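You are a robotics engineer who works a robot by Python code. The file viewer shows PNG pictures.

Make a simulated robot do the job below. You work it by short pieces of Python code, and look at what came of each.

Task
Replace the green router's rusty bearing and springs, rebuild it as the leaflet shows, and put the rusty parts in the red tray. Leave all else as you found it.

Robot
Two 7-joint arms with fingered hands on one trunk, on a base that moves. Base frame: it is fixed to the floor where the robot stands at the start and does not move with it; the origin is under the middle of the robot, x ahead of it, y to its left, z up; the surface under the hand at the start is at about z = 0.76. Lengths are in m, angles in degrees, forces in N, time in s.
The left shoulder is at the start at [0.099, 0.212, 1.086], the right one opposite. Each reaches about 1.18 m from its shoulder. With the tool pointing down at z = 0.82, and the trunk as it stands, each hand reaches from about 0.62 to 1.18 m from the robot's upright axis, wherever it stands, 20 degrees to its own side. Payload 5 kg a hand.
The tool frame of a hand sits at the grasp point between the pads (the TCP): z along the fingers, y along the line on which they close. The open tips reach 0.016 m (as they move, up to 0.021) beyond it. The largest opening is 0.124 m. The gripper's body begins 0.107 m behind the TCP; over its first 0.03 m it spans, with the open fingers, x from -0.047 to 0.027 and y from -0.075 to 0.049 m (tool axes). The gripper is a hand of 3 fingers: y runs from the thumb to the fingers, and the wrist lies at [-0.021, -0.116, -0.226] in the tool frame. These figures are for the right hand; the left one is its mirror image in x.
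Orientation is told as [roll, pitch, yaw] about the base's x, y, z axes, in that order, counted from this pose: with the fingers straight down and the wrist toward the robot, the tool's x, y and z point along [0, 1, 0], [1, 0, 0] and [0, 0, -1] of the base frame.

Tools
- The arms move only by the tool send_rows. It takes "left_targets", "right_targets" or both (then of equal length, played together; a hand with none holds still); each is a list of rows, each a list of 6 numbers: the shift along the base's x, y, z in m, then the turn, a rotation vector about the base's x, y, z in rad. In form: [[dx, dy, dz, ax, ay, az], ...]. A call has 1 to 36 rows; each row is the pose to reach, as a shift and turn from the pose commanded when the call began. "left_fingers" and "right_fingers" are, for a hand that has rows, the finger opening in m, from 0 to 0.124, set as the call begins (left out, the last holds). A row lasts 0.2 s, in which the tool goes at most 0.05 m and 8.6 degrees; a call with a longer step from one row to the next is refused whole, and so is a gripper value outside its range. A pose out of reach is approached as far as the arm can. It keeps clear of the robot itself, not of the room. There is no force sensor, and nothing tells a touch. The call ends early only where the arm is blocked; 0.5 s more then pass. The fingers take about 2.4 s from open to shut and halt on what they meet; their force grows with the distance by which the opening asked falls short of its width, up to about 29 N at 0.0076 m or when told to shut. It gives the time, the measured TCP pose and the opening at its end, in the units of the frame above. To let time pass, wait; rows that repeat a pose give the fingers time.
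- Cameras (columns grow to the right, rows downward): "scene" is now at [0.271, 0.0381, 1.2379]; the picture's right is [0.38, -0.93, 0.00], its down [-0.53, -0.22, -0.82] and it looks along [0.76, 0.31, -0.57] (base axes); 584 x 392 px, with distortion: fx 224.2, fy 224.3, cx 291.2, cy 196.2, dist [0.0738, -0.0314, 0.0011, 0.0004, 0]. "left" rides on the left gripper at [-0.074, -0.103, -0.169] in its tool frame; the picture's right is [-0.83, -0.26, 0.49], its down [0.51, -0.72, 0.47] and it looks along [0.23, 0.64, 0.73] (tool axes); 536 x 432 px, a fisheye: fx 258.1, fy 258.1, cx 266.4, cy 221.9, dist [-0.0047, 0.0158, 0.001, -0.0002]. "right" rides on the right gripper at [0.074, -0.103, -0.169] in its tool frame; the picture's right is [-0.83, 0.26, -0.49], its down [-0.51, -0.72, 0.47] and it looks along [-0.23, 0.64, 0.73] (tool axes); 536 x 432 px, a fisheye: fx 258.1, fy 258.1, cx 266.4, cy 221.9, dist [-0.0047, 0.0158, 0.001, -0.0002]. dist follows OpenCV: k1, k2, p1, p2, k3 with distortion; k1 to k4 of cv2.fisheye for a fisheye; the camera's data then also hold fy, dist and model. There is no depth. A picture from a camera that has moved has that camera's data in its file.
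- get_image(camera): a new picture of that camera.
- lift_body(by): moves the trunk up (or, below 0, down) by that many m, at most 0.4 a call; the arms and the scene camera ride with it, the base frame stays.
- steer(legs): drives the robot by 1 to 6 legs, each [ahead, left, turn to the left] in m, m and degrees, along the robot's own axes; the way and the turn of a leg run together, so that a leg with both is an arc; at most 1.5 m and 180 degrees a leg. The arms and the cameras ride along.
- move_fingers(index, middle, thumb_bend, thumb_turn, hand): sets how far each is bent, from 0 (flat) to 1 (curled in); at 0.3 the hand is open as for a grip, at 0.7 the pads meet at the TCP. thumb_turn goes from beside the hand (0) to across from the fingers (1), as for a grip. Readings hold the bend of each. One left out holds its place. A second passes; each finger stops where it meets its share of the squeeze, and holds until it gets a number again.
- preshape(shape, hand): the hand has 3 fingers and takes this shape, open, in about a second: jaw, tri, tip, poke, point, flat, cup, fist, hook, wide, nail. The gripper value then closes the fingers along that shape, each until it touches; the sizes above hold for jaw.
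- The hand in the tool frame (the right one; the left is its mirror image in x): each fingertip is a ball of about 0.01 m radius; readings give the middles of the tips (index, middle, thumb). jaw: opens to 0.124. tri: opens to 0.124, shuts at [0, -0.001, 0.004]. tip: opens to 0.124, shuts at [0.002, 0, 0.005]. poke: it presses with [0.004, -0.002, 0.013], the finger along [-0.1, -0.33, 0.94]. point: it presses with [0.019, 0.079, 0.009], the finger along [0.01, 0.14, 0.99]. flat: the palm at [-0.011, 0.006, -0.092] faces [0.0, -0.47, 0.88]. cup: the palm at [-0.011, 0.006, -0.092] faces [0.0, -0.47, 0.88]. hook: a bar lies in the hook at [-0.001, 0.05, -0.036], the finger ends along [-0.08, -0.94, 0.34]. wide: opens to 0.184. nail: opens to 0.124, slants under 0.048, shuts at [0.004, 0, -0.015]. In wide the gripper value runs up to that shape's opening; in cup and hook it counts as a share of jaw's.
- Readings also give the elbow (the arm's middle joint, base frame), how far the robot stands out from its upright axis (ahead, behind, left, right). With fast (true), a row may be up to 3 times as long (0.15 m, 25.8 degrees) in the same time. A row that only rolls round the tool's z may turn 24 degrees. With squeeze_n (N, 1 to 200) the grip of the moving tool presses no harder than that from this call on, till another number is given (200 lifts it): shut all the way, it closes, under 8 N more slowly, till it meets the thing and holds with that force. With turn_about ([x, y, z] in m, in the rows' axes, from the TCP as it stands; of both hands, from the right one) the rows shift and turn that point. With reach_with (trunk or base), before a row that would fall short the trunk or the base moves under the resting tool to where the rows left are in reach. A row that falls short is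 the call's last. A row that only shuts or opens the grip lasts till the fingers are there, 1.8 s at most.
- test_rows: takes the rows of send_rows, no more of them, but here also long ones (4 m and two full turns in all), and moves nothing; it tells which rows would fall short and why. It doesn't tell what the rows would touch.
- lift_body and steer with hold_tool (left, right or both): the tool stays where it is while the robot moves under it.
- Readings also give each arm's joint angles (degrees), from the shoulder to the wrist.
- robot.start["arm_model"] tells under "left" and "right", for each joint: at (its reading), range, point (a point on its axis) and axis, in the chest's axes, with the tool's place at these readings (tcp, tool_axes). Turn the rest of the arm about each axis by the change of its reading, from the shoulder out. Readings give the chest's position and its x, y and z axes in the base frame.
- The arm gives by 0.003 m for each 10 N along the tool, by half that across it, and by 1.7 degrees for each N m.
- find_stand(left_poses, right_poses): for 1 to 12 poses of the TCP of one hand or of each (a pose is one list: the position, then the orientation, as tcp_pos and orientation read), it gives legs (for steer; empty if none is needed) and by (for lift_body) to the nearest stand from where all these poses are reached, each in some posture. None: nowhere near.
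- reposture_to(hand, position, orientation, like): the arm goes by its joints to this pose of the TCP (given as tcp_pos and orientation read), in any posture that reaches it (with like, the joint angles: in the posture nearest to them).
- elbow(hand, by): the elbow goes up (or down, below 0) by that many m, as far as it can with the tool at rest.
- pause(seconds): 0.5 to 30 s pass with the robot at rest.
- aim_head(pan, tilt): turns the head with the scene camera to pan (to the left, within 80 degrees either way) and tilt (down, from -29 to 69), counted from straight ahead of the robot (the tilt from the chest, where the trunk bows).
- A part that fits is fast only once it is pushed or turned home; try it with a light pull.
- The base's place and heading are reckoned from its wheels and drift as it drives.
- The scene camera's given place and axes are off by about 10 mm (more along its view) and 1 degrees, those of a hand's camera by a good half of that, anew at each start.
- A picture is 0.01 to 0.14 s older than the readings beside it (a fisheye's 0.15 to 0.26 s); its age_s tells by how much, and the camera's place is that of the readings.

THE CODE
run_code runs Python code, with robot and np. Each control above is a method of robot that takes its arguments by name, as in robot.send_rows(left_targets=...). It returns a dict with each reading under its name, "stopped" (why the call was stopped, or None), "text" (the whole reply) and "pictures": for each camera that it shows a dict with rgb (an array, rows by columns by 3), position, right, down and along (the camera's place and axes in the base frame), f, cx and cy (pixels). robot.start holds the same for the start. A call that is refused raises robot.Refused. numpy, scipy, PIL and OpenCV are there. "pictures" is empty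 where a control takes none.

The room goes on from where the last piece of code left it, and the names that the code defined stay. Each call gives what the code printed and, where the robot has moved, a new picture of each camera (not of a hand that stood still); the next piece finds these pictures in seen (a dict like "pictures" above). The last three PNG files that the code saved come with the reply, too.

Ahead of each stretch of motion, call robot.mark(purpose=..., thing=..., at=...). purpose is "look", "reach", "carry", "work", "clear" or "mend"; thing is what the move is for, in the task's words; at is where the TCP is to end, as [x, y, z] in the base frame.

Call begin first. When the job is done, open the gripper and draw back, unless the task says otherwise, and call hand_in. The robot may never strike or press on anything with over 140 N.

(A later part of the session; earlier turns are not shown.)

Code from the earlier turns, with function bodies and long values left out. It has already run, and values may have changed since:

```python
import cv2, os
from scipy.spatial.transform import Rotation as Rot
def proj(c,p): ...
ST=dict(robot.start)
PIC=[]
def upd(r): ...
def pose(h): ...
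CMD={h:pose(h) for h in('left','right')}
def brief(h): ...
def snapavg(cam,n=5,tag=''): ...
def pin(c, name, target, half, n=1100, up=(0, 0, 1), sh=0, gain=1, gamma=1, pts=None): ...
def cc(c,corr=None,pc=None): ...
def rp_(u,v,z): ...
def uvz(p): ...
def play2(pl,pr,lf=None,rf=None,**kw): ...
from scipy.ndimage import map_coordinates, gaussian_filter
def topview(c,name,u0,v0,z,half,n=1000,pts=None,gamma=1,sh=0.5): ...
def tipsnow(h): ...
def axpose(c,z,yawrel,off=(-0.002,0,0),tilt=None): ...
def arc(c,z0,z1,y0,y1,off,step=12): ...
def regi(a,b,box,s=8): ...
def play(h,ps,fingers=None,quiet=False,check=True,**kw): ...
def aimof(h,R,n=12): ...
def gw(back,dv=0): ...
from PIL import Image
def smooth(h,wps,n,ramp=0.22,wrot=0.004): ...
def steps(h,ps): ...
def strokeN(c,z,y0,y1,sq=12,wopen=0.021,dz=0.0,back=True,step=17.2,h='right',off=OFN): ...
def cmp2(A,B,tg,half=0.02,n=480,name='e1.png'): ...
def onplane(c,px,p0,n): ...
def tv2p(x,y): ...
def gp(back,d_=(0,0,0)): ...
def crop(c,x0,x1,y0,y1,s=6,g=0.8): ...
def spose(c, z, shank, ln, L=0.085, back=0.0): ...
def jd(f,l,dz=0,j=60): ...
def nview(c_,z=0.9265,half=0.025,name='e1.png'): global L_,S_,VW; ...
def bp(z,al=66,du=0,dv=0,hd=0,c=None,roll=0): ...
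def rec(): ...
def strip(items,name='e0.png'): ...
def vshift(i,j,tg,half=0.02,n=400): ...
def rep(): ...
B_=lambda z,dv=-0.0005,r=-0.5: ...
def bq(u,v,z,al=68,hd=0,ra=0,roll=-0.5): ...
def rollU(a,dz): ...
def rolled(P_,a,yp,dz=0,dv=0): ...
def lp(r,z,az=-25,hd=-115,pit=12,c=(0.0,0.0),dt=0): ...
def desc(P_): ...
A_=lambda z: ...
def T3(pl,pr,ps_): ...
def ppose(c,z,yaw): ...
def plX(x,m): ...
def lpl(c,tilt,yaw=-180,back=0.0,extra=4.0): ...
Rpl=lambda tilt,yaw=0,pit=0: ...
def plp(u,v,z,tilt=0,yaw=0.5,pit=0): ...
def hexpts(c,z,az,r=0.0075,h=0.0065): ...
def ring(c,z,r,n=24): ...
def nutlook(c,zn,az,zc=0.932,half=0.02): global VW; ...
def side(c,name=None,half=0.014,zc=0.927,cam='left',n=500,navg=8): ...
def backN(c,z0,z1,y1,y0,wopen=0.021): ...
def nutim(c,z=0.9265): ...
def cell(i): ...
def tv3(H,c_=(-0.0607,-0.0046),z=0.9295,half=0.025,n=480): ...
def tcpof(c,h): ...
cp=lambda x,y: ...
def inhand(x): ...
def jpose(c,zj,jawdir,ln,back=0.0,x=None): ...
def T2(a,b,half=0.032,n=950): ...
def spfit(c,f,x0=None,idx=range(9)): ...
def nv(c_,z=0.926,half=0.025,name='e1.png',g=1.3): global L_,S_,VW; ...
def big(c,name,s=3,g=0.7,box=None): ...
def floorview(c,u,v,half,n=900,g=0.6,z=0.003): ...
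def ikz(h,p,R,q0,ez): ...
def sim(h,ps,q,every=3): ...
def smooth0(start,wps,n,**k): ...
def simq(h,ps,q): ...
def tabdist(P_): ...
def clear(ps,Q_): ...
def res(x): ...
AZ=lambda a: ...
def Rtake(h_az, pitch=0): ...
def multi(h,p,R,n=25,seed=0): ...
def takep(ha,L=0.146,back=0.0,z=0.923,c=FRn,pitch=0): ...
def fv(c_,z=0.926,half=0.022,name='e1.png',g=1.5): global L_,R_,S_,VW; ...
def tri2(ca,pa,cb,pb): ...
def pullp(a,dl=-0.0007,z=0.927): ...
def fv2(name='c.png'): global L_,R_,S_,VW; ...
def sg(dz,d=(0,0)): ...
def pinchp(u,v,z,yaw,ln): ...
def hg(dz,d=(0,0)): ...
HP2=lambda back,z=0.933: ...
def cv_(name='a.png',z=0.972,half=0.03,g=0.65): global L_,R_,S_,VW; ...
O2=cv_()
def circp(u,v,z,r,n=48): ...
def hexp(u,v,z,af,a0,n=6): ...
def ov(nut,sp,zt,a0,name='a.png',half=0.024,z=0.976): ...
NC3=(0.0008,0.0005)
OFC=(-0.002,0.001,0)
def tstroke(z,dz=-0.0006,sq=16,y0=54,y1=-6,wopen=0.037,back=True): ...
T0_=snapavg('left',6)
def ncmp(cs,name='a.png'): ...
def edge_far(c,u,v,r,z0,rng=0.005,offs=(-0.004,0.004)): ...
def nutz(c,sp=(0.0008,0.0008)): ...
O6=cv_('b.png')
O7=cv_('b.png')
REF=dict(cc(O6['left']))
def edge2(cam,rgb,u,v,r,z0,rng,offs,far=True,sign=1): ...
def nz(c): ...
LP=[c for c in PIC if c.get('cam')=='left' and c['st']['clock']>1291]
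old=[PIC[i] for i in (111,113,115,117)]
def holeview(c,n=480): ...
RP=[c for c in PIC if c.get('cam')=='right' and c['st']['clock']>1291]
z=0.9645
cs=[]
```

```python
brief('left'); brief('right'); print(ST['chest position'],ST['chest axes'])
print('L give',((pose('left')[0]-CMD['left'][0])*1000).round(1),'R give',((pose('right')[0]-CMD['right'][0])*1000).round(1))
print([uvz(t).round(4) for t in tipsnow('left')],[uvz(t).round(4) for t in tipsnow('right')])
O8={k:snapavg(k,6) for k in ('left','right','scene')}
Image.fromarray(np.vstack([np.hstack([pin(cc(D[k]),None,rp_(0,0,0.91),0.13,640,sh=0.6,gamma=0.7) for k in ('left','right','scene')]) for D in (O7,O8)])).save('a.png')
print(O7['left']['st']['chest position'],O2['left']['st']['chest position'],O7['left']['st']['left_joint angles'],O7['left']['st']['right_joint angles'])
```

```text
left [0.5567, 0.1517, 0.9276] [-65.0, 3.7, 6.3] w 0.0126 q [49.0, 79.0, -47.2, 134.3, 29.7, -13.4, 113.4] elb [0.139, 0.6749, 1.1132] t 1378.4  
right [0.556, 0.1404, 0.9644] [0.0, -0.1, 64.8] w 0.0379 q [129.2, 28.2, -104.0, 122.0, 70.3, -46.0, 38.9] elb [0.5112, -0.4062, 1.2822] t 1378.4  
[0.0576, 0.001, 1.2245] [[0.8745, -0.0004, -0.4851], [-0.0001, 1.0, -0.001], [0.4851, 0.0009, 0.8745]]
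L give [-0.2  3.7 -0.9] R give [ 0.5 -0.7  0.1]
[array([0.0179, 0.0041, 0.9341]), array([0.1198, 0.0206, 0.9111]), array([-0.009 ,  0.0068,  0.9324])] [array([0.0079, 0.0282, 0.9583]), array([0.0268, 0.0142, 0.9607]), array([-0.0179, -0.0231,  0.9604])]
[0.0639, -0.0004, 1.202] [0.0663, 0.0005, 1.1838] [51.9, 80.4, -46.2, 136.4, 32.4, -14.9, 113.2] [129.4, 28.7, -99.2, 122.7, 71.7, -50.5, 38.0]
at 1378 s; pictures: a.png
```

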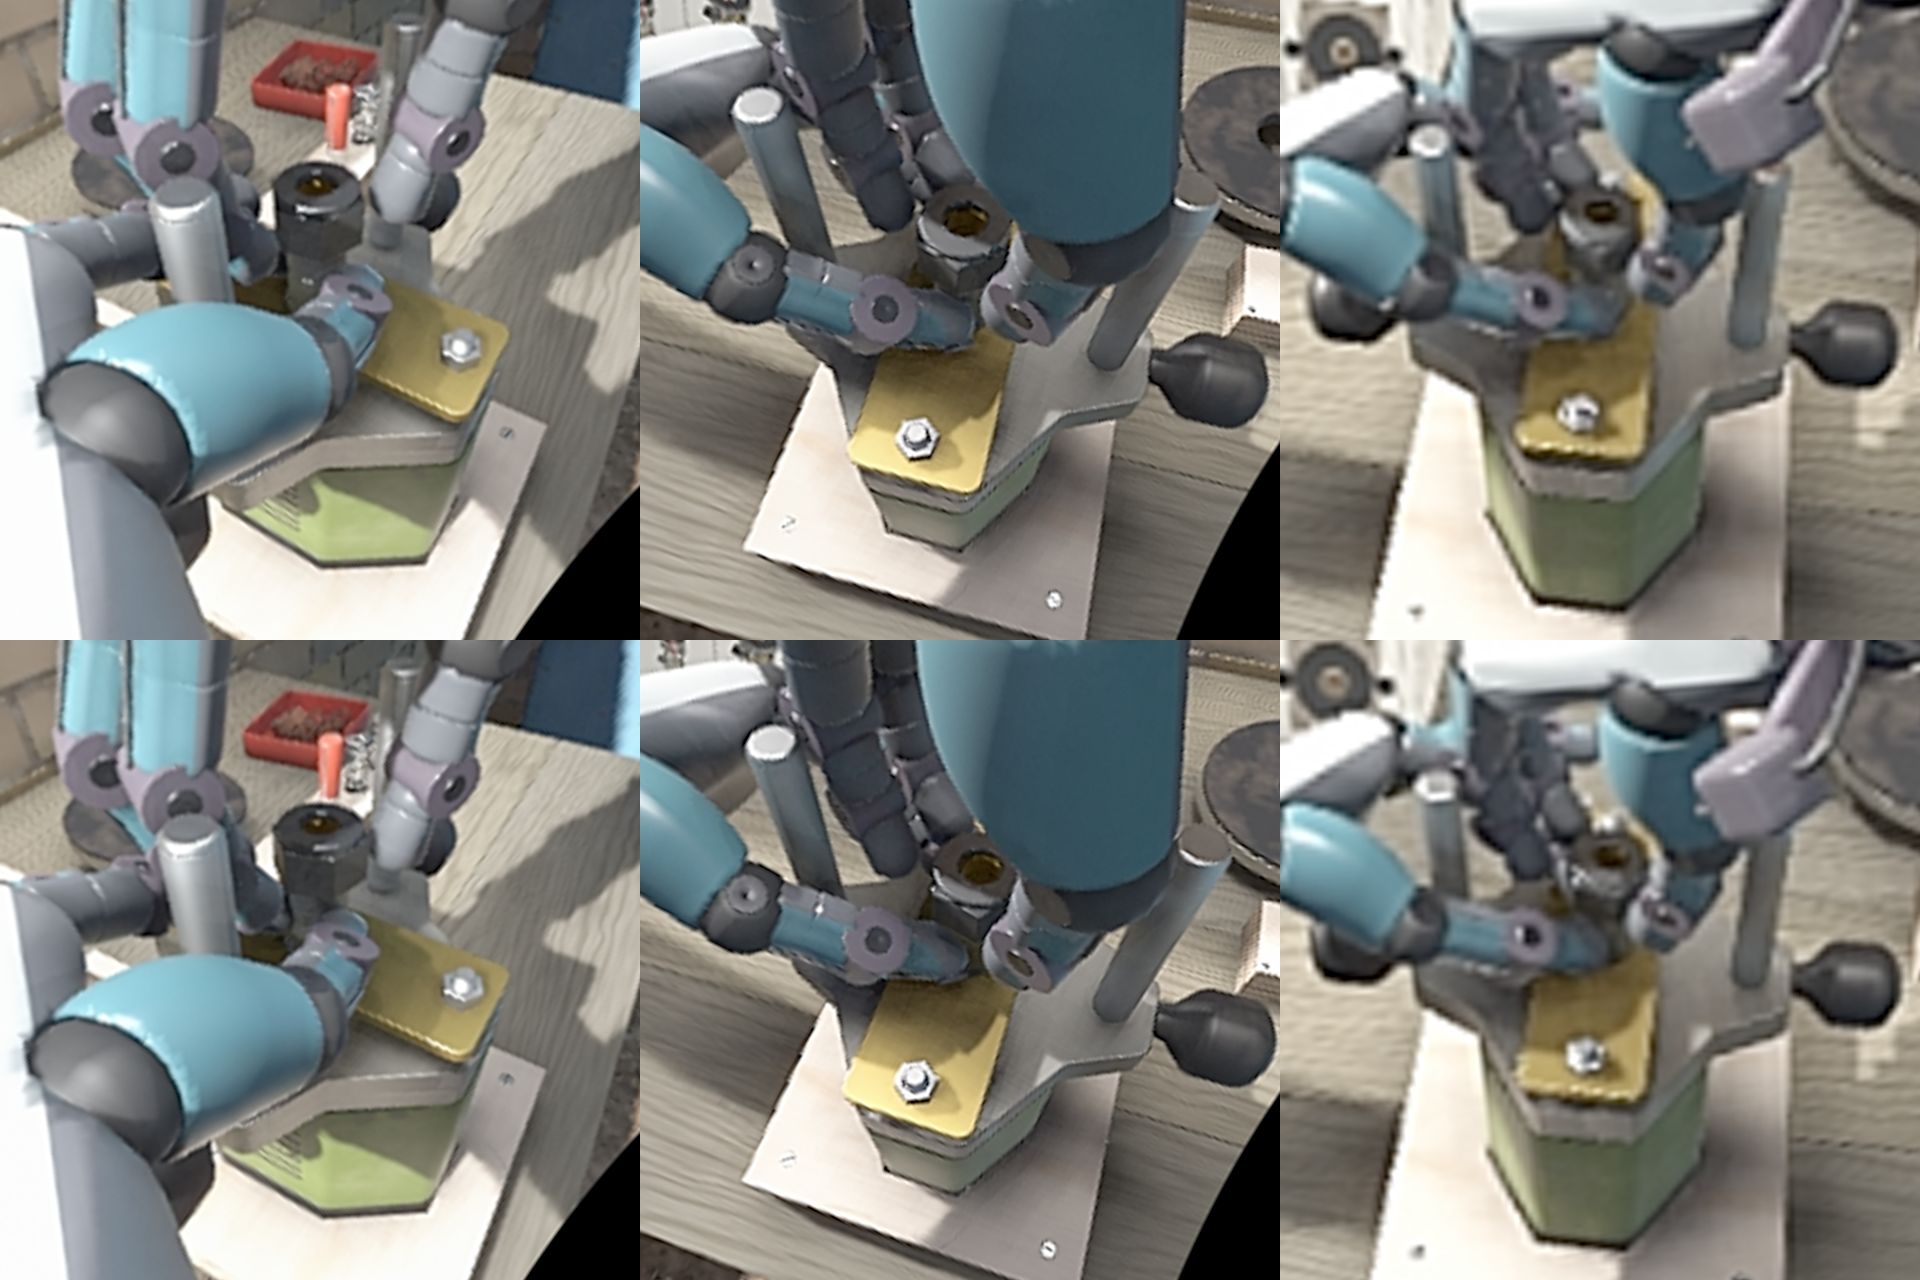

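```python
robot.mark(purpose='mend',thing='spindle',at=[float(x) for x in HP2(0,0.932)[0]])
upd(robot.move_fingers(index=0.58,thumb_bend=0.58,hand='left')); brief('left'); print('L give',((pose('left')[0]-CMD['left'][0])*1000).round(1),[uvz(t).round(4) for t in tipsnow('left')])
O9=cv_('b.png',z=0.95,half=0.045)
print(aimof('left',CMD['left'][1]).mean(0)-CMD['left'][0])
```

```text
left [0.557, 0.1482, 0.9302] [-64.8, 3.6, 6.1] w 0.0474 q [49.3, 78.5, -47.2, 134.4, 29.7, -14.1, 113.2] elb [0.1422, 0.6739, 1.1073] t 1379.6  
L give [0.1 0.2 1.7] [array([ 0.0307, -0.0025,  0.9323]), array([0.1195, 0.0167, 0.914 ]), array([-0.0306,  0.0045,  0.9343])]
[-0.0006 -0.0007  0.0004]
at 1380 s; pictures: scene, left, b.png
```

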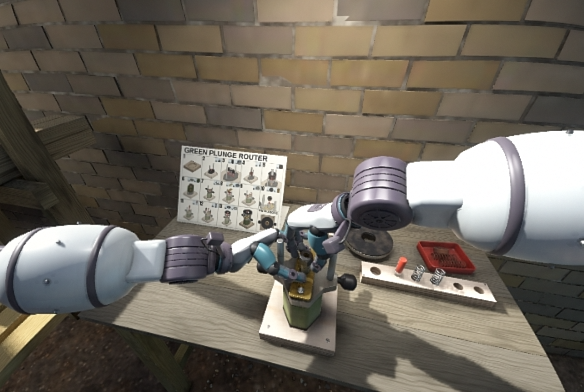

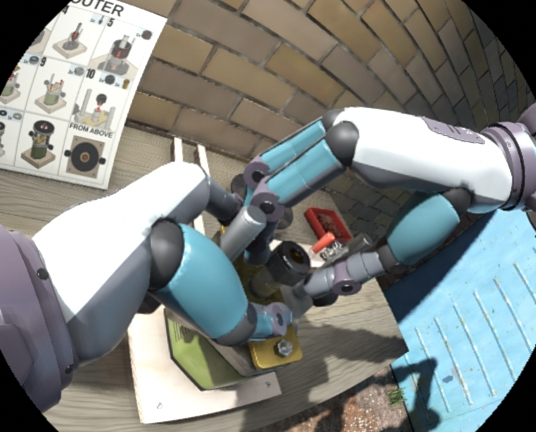

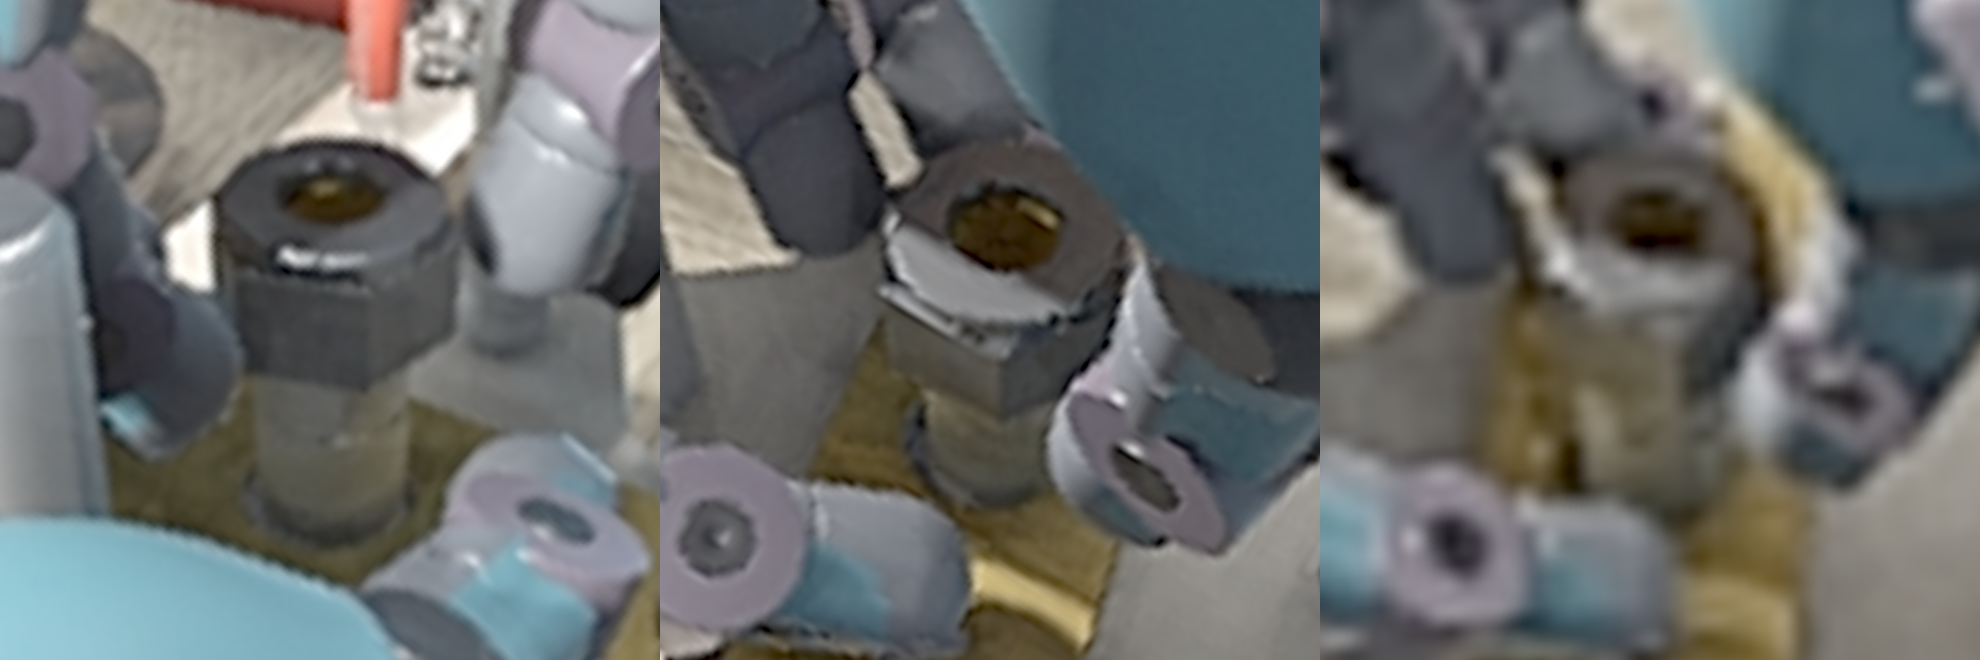

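```python
play('left',[HP2(-0.0015,0.9315),HP2(-0.003,0.931)],quiet=True)
upd(robot.move_fingers(index=0.8,thumb_bend=0.8,hand='left')); print(ST['left_fingertips'],[uvz(t).round(4) for t in tipsnow('left')])
Pa={k:snapavg(k,8) for k in ('left','right')}
robot.mark(purpose='work',thing='collet nut',at=[float(x) for x in CMD['right'][0]])
z=0.964
play('right',[CMD['right']]+arc(NC3,z,z,54,9,OFC,9),fingers=0,squeeze_n=27); print(ST['right_fingertips'],ST['left_fingertips'],np.degrees(Rot.from_matrix(pose('right')[1]@CMD['right'][1].T).as_rotvec()).round(1),np.degrees(Rot.from_matrix(pose('left')[1]@CMD['left'][1].T).as_rotvec()).round(1))
Pb={k:snapavg(k,8) for k in ('left','right')}
play('right',[CMD['right']]+arc(NC3,z,z,9,24,OFC,15),fingers=0.04)
Pc={k:snapavg(k,8) for k in ('left','right')}
Image.fromarray(np.vstack([np.hstack([pin(cc(D['left']),None,rp_(0.001,0.001,0.955),0.03,640,sh=0.7,gamma=0.55) for D in (Pa,Pb,Pc)]),np.hstack([topview(cc(D['right']),None,0.001,0.001,0.970,0.022,640,gamma=0.55) for D in (Pa,Pb,Pc)])])).save('a.png')
print(nz(Pa['left']),nz(Pc['left']))
```

```text
[[-0.009, 0.0258, 0.0074], [0.0158, 0.1178, -0.0129], [-0.0049, -0.0096, 0.0031]] [array([ 0.0195, -0.0083,  0.932 ]), array([0.1124, 0.0127, 0.9114]), array([-0.0153,  0.0004,  0.9326])]
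right [0.5535, 0.1446, 0.9665] [0.7, -0.3, 20.3] w 0.0223 q [125.6, 20.9, -99.3, 126.4, 53.1, -78.7, 91.8] elb [0.5346, -0.3525, 1.2619] t 1384.6  
[[0.0088, 0.0146, 0.0026], [-0.0154, 0.0261, 0.0037], [-0.0042, -0.013, 0.001]] [[-0.0093, 0.0263, 0.0073], [0.0158, 0.1178, -0.0129], [-0.0088, -0.004, 0.002]] [ 0.8 -0.   0.7] [-0.2 -0.2 -0.7]
right [0.5562, 0.1425, 0.966] [-0.2, -0.3, 34.6] w 0.0399 q [125.5, 24.3, -99.5, 126.4, 54.1, -69.1, 76.6] elb [0.5254, -0.377, 1.2605] t 1386.6  
(np.float64(972.74), array([-6.32, -9.48]), np.float64(971.43)) (np.float64(976.67), array([-12.54,   3.42]), np.float64(987.55))
at 1387 s; pictures: scene, right, left, a.png
```

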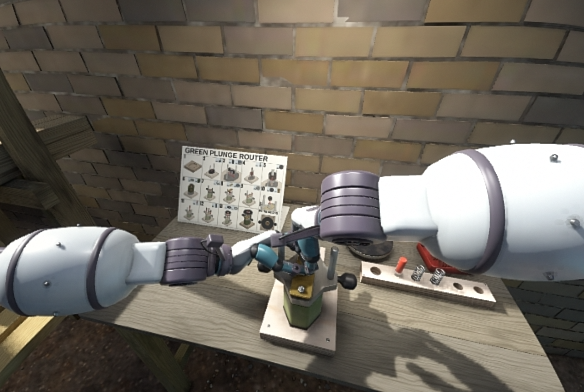

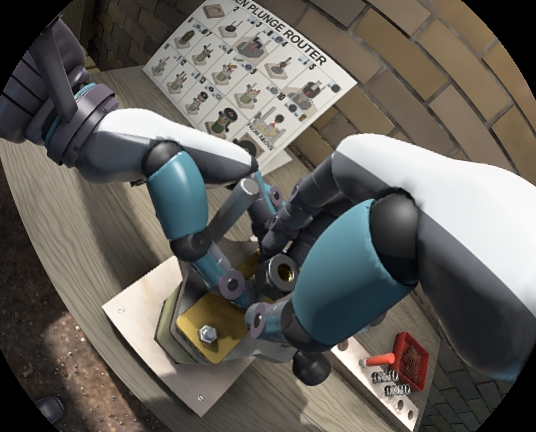

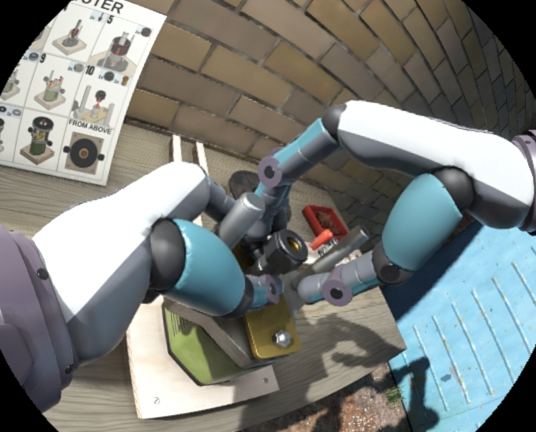

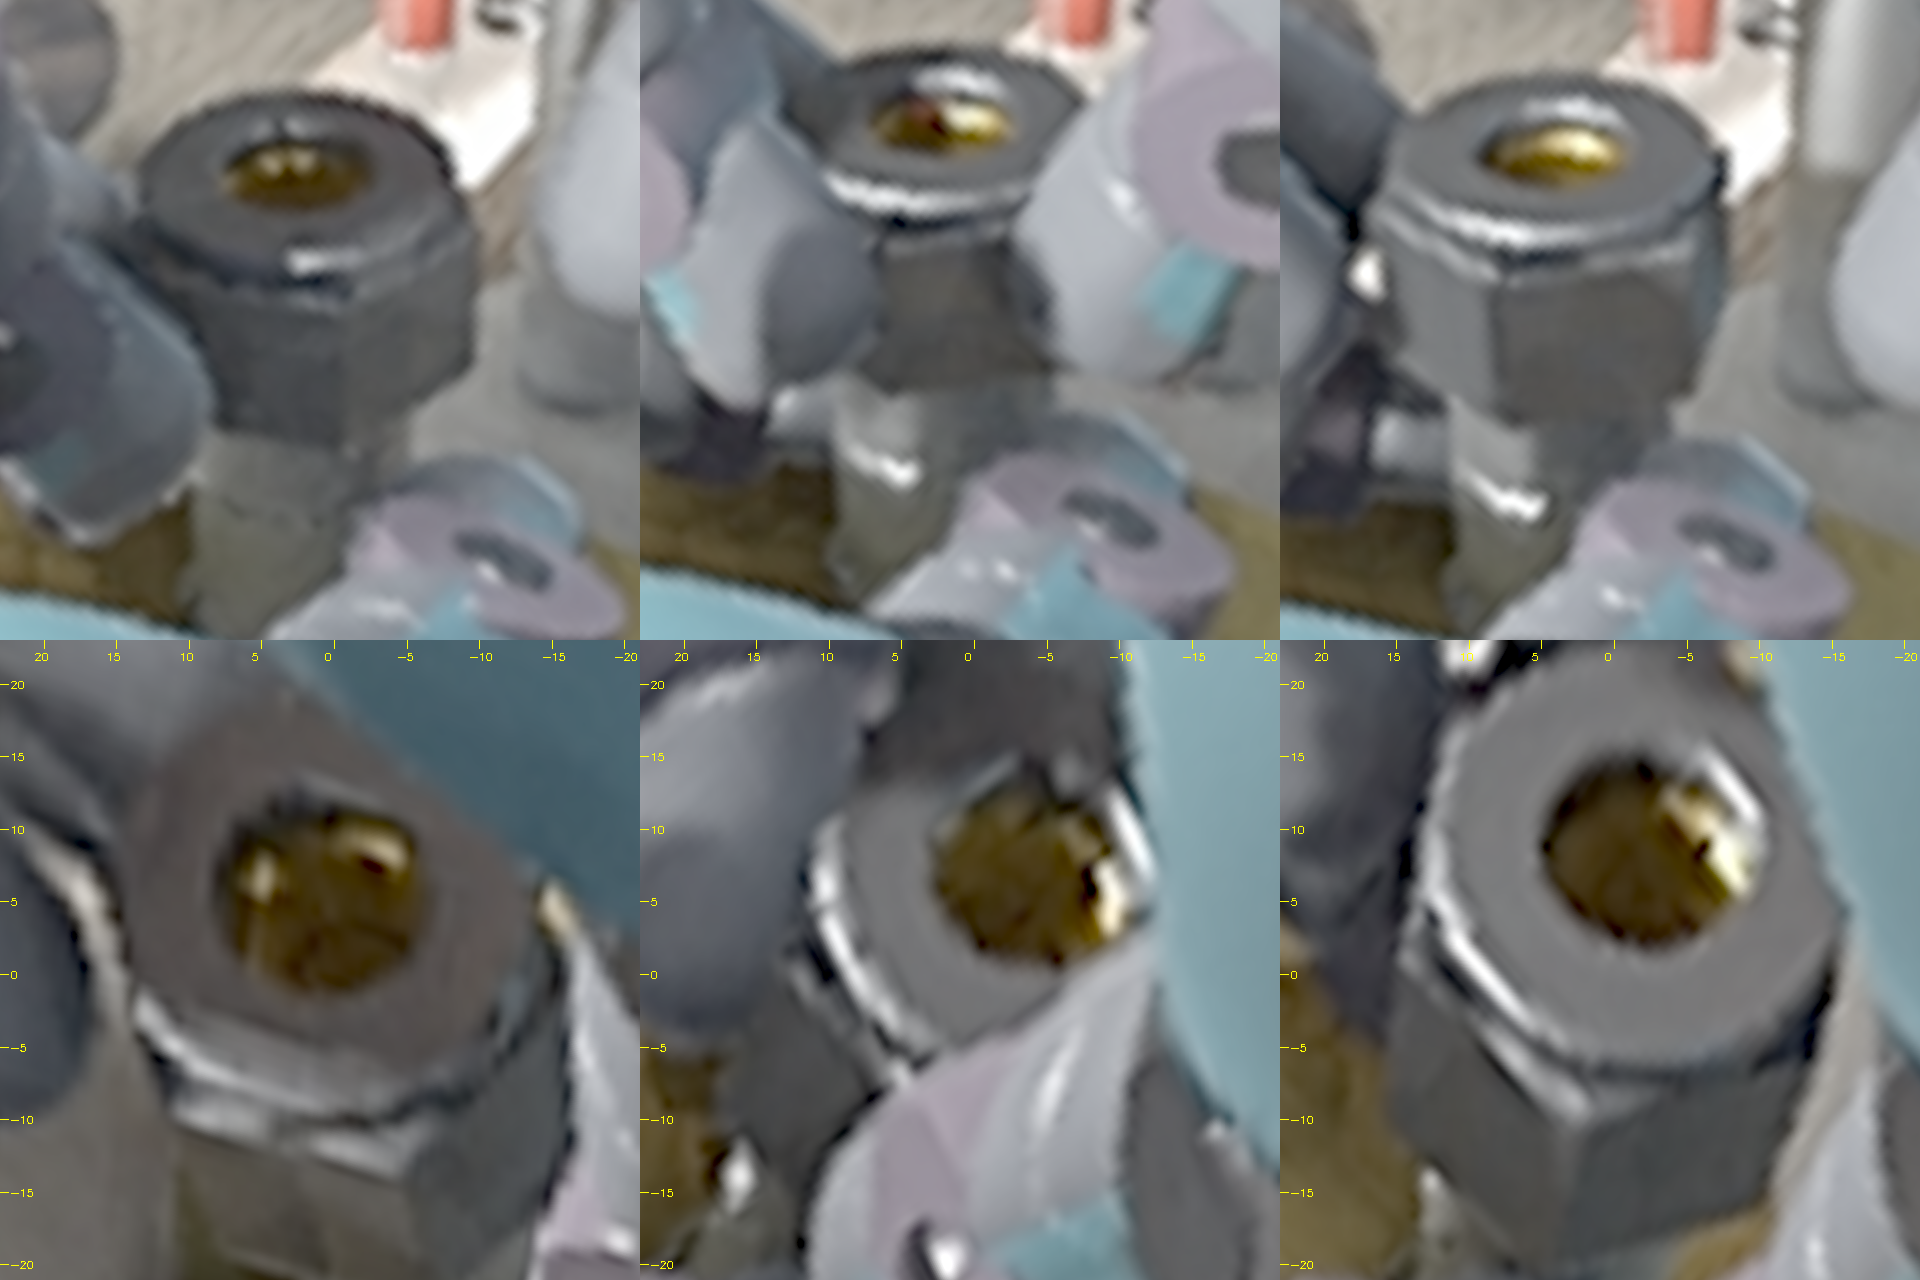

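```python
robot.mark(purpose='mend',thing='spindle',at=[float(x) for x in HP2(-0.001,0.932)[0]])
upd(robot.move_fingers(index=0.6,thumb_bend=0.6,hand='left')); print(ST['left_fingertips'])
play2([HP2(-0.002,0.9316),HP2(-0.001,0.932)],[axpose(NC3,0.969,28,OFC),axpose(NC3,0.973,30,OFC)])
print(ST['left_fingertips'])
Q0={k:snapavg(k,6) for k in ('left','right')}
upd(robot.move_fingers(index=0.8,thumb_bend=0.8,hand='left')); print(ST['left_fingertips'],[uvz(t).round(4) for t in tipsnow('left')])
Pa={k:snapavg(k,8) for k in ('left','right')}
Image.fromarray(np.vstack([np.hstack([pin(cc(D['left']),None,rp_(0.001,0.001,0.95),0.035,640,sh=0.7,gamma=0.55) for D in (Q0,Pa)]),np.hstack([topview(cc(D['right']),None,0.001,0.001,0.970,0.022,640,gamma=0.55) for D in (Q0,Pa)])])).save('a.png')
```

```text
[[-0.01, 0.0228, 0.0053], [0.0158, 0.1178, -0.0129], [-0.006, -0.0372, 0.005]]
left [0.5575, 0.1466, 0.9285] [-64.8, 3.7, 6.0] w 0.0448 q [49.2, 78.3, -47.2, 134.4, 29.7, -14.3, 113.1] elb [0.1398, 0.6749, 1.1076] t 1389.7  
right [0.5563, 0.1419, 0.9738] [0.0, -0.2, 40.5] w 0.0387 q [125.9, 25.5, -99.0, 125.9, 56.6, -64.9, 69.7] elb [0.5227, -0.3842, 1.2605] t 1389.7  
[[-0.0086, 0.0246, 0.0053], [0.0158, 0.1178, -0.0129], [-0.005, -0.0351, 0.005]]
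[[-0.0087, 0.0173, 0.0044], [0.0158, 0.1178, -0.0129], [-0.0048, -0.0178, 0.0057]] [array([ 0.0177, -0.0024,  0.933 ]), array([0.1186, 0.016 , 0.9114]), array([-0.0175,  0.0008,  0.9313])]
at 1391 s; pictures: scene, right, left, a.png
```

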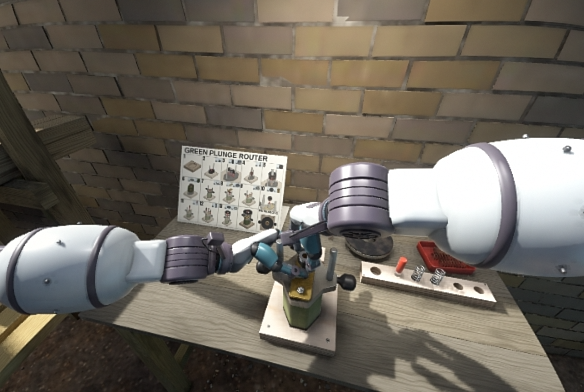

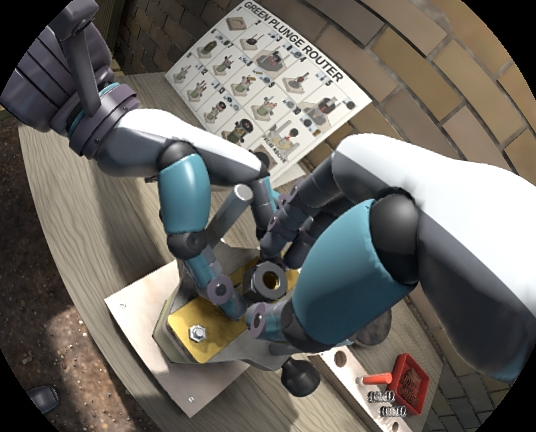

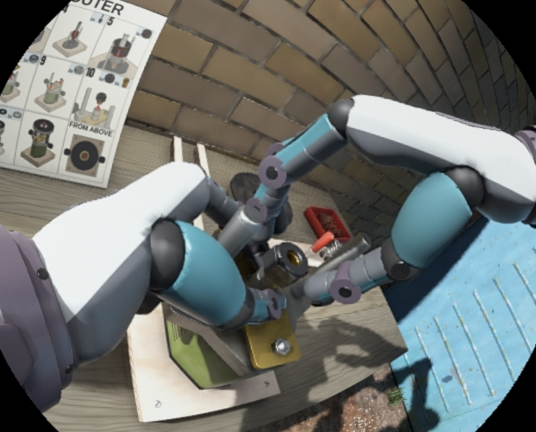

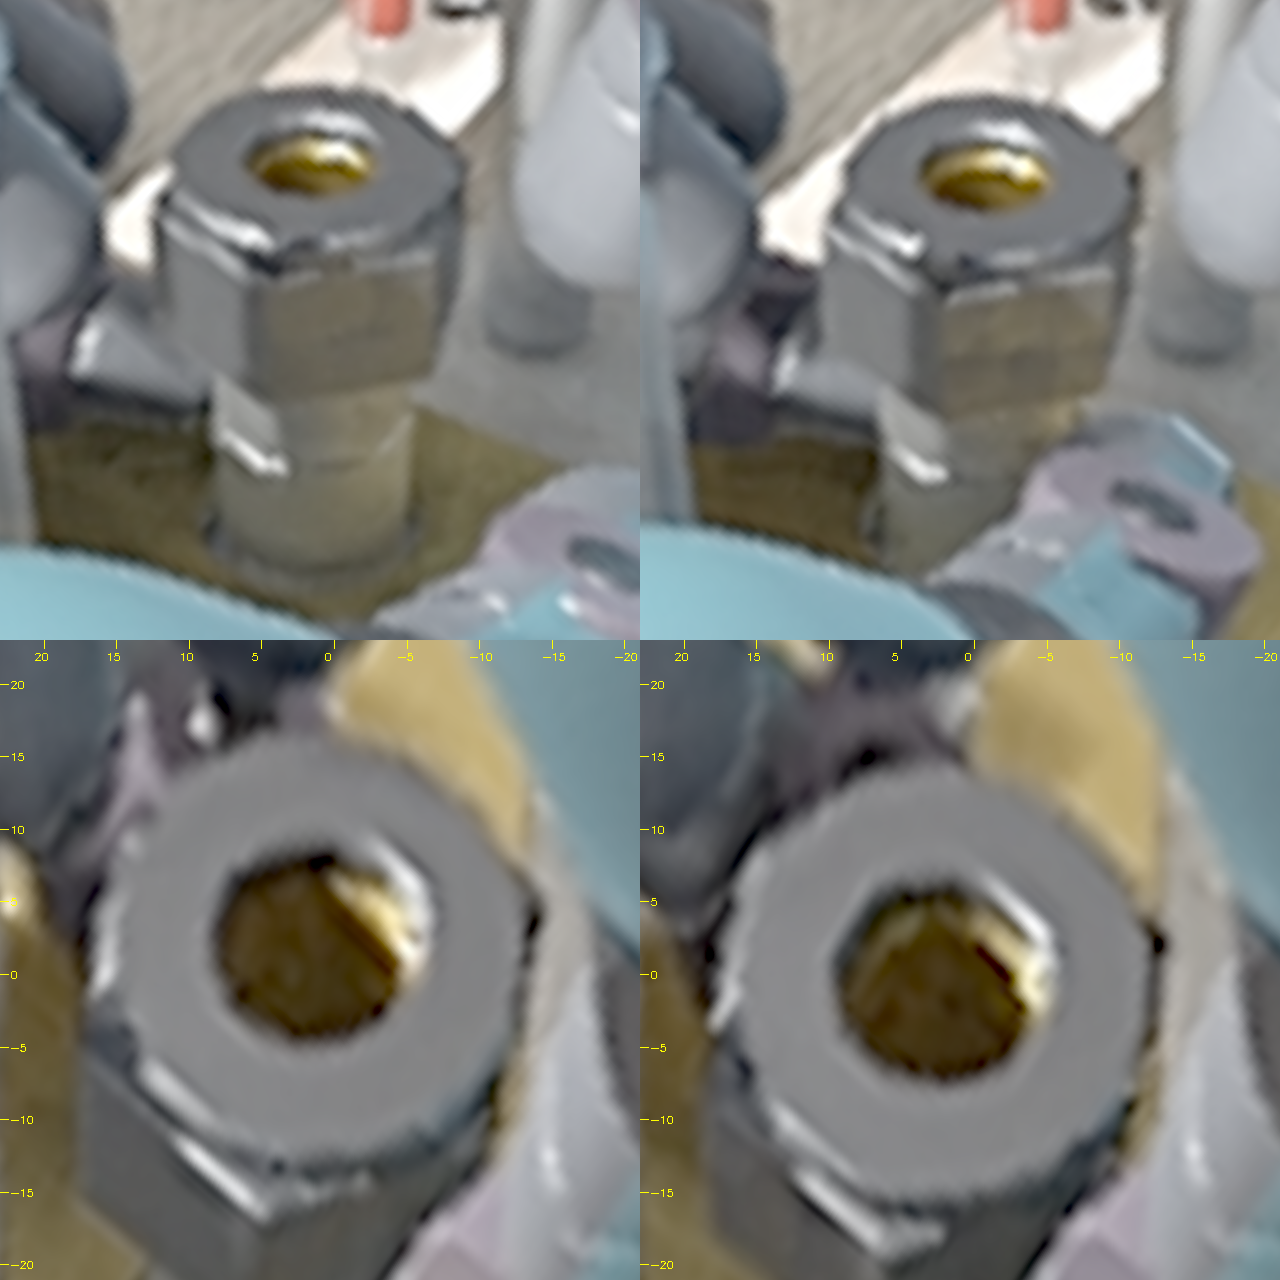

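```python
NC3=(0.0,0.001); z=0.9655
robot.mark(purpose='work',thing='collet nut',at=[float(x) for x in axpose(NC3,z,14,OFC)[0]])
play('right',[axpose(NC3,0.970,37,OFC),axpose(NC3,z,44,OFC)],quiet=True)
gv=lambda h: np.degrees(Rot.from_matrix(pose(h)[1]@CMD[h][1].T).as_rotvec()).round(1)
print(gv('right'),gv('left'))
play('right',[CMD['right']]+arc(NC3,z,z,44,14,OFC,6),fingers=0,squeeze_n=27); print(ST['right_fingertips'],ST['left_fingertips'],gv('right'),gv('left'))
Pb={k:snapavg(k,8) for k in ('left','right')}
play('right',[CMD['right'],axpose(NC3,0.969,22,OFC),axpose(NC3,0.973,30,OFC)],fingers=0.04); print(gv('right'),gv('left'),ST['left_fingertips'])
Pc={k:snapavg(k,8) for k in ('left','right')}
Image.fromarray(np.vstack([np.hstack([pin(cc(D['left']),None,rp_(0.001,0.001,0.955),0.03,640,sh=0.7,gamma=0.55) for D in (Pa,Pb,Pc)]),np.hstack([topview(cc(D['right']),None,0.001,0.001,0.970,0.022,640,gamma=0.55) for D in (Pa,Pb,Pc)])])).save('a.png')
```

```text
[ 0.5 -0.2  0.4] [-0.1  0.5 -0.3]
right [0.5558, 0.144, 0.9692] [0.2, -0.5, 24.9] w 0.0163 q [124.4, 21.9, -98.0, 126.6, 52.7, -77.1, 86.5] elb [0.5319, -0.3531, 1.2505] t 1394.1  
[[0.0096, 0.0106, 0.0037], [-0.0151, 0.0191, 0.0058], [-0.0003, -0.0177, 0.0025]] [[-0.0086, 0.019, 0.0037], [0.0158, 0.1178, -0.0129], [-0.0026, -0.0133, 0.0035]] [ 0.4 -0.4  0.3] [-0.1  0.4 -0.5]
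right [0.5563, 0.1422, 0.975] [0.1, -0.2, 40.6] w 0.0408 q [124.9, 25.7, -98.1, 125.9, 56.4, -65.5, 69.0] elb [0.5198, -0.3904, 1.2566] t 1396.2  
[ 0.2 -0.1  0. ] [-0.1  0.3 -0.3] [[-0.0095, 0.018, 0.0046], [0.0158, 0.1178, -0.0129], [-0.0026, -0.0133, 0.0035]]
at 1396 s; pictures: scene, left, a.png
```

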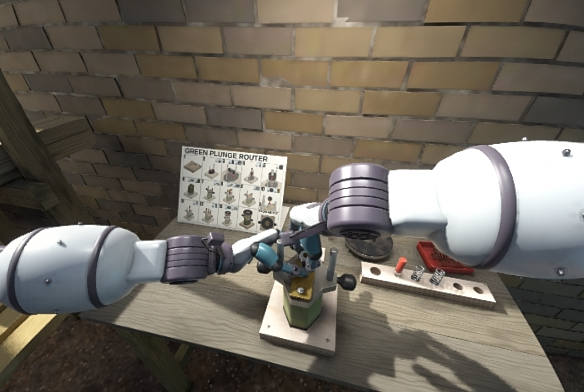

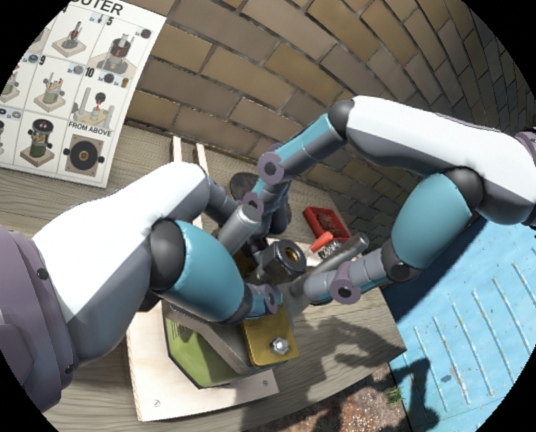

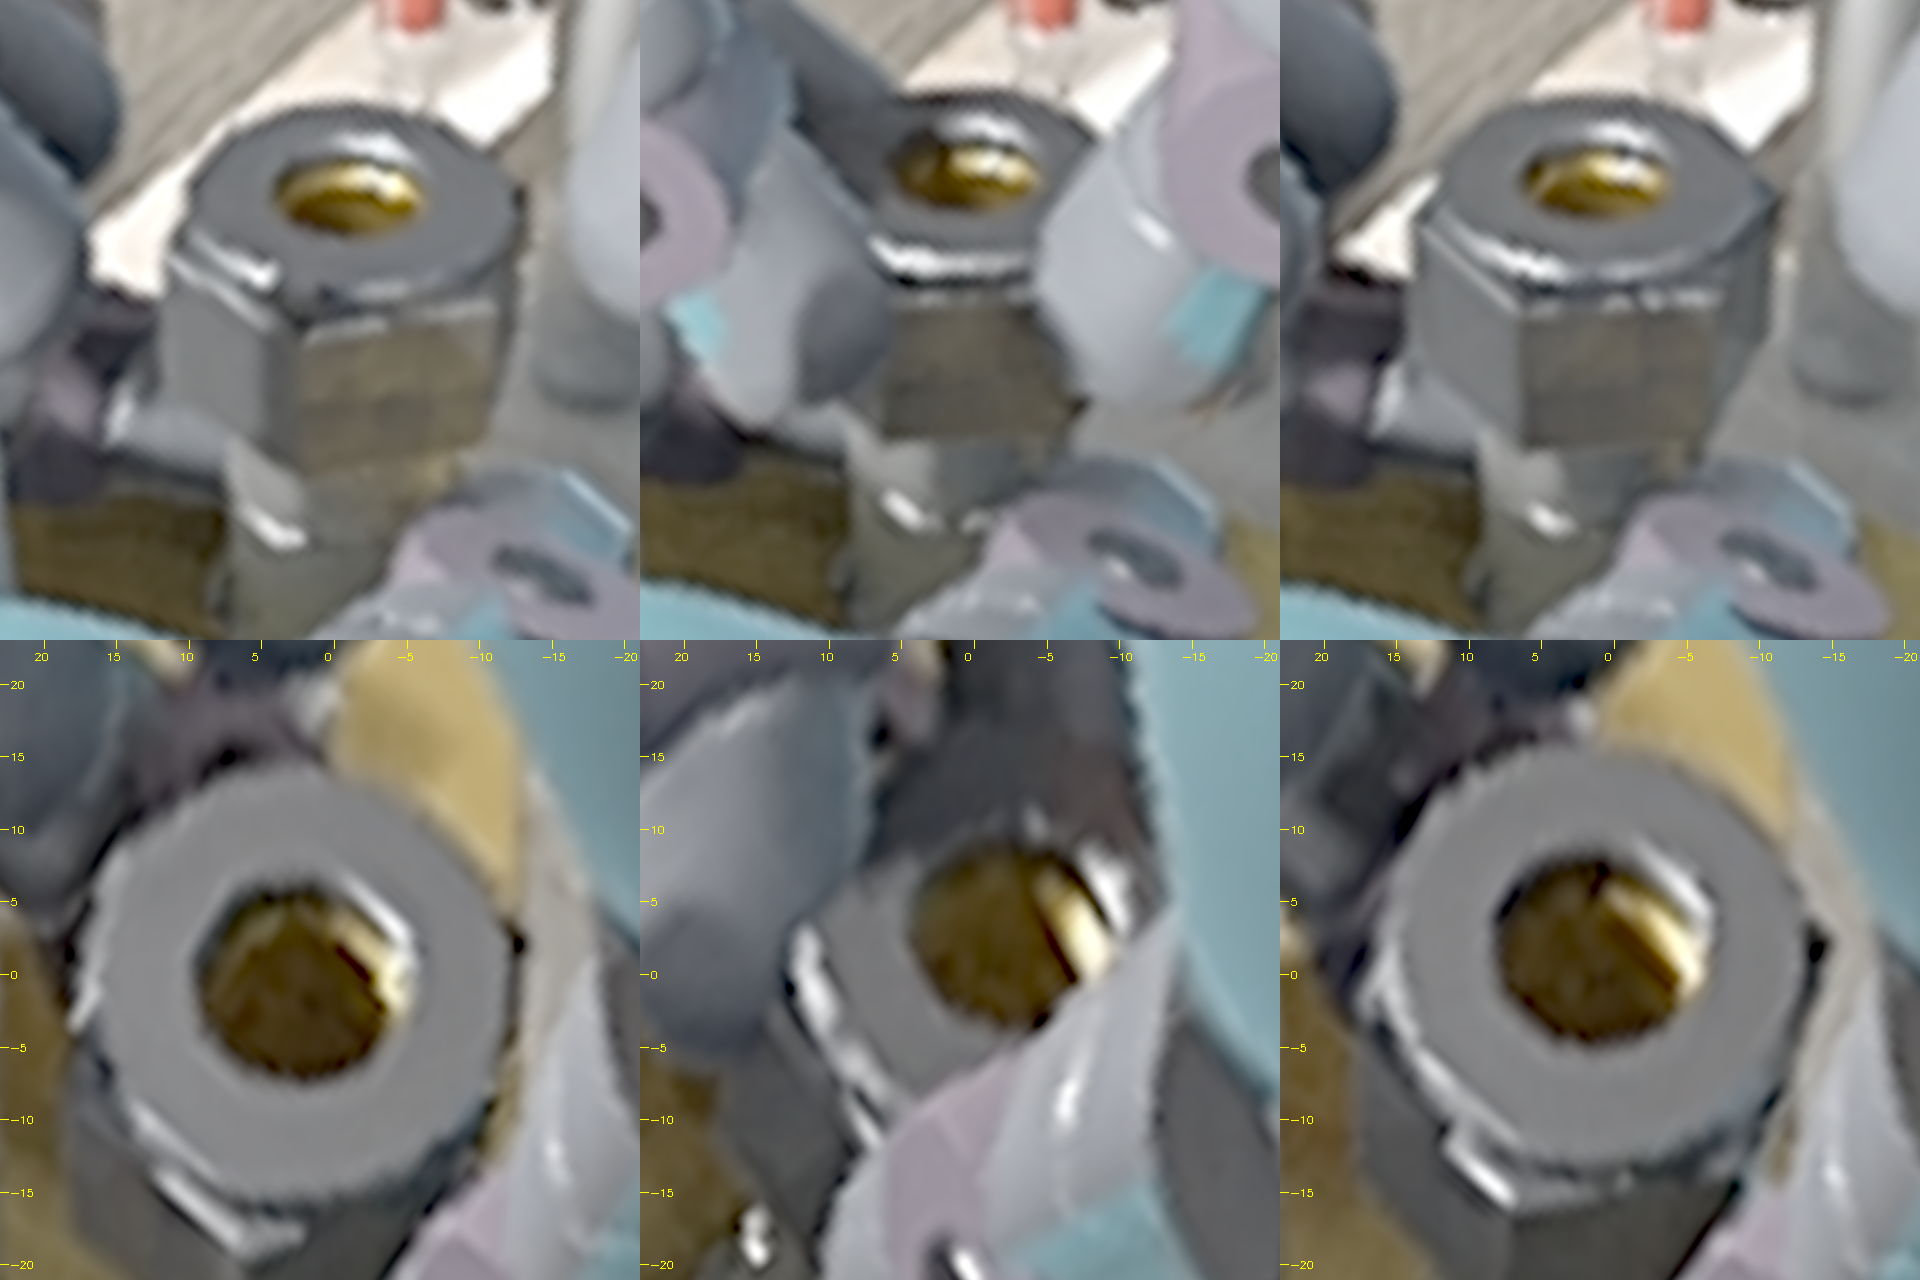

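```python
def axview(c,n=700,half=0.028): return pin(cc(c),None,rp_(0.001,0.001,0.955),half,n,sh=0.5,gamma=0.6)
cs=[PIC[108],PIC[111],PIC[115],PIC[117],Q0['left'],Pa['left'],Pc['left']]
ims=[axview(c)[:,210:490] for c in cs]
im=np.hstack(ims)
for y in range(0,700,25): cv2.line(im,(0,y),(8,y),(255,255,0)); cv2.putText(im,str(y),(10,y+4),0,0.35,(255,255,0))
Image.fromarray(im).save('a.png')
from scipy.signal import find_peaks
for c in cs:
    a=axview(c).astype(float); g=a.mean(2); yel=(a[...,0]+a[...,1])/2-a[...,2]
    w=np.clip(yel[80:300,250:480]-40,0,None); yy,xx=np.mgrid[80:300,250:480]; cx=(w*xx).sum()/w.sum(); cy=(w*yy).sum()/w.sum()
    prof=a[:,int(cx)-10:int(cx)+30,0].mean(1); pk,_=find_peaks(gaussian_filter(prof,2),prominence=12)
    sub=g[500:640,230:400]; k=np.unravel_index(np.argmax(gaussian_filter(sub,4)),sub.shape)
    far=np.argmin(np.gradient(gaussian_filter(g[30:int(cy)-60,int(cx)+10:int(cx)+40].mean(1),2)))+30
    print(c['st']['clock'],'gold c',round(cx),round(cy,1),'far edge',far,'peaks',pk[(pk>cy-90)&(pk<cy+40)],'groove glint',k[0]+500,k[1]+230,'gold->groove',round(k[0]+500-cy,1))
```

```text
149.1 gold c 352 199.6 far edge 86 peaks [133 176] groove glint 589 279 gold->groove 389.4
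150.1 gold c 367 186.4 far edge 76 peaks [119 163] groove glint 574 279 gold->groove 387.6
156.5 gold c 337 184.6 far edge 74 peaks [120 162] groove glint 586 287 gold->groove 401.4
175.4 gold c 333 188.0 far edge 76 peaks [120 169] groove glint 592 284 gold->groove 404.0
1389.7 gold c 347 194.9 far edge 84 peaks [129 169] groove glint 586 265 gold->groove 391.1
1391.0 gold c 394 210.9 far edge 98 peaks [145 182] groove glint 597 295 gold->groove 386.1
1396.2 gold c 346 195.3 far edge 85 peaks [129 172] groove glint 582 285 gold->groove 386.7
at 1396 s; pictures: a.png
```

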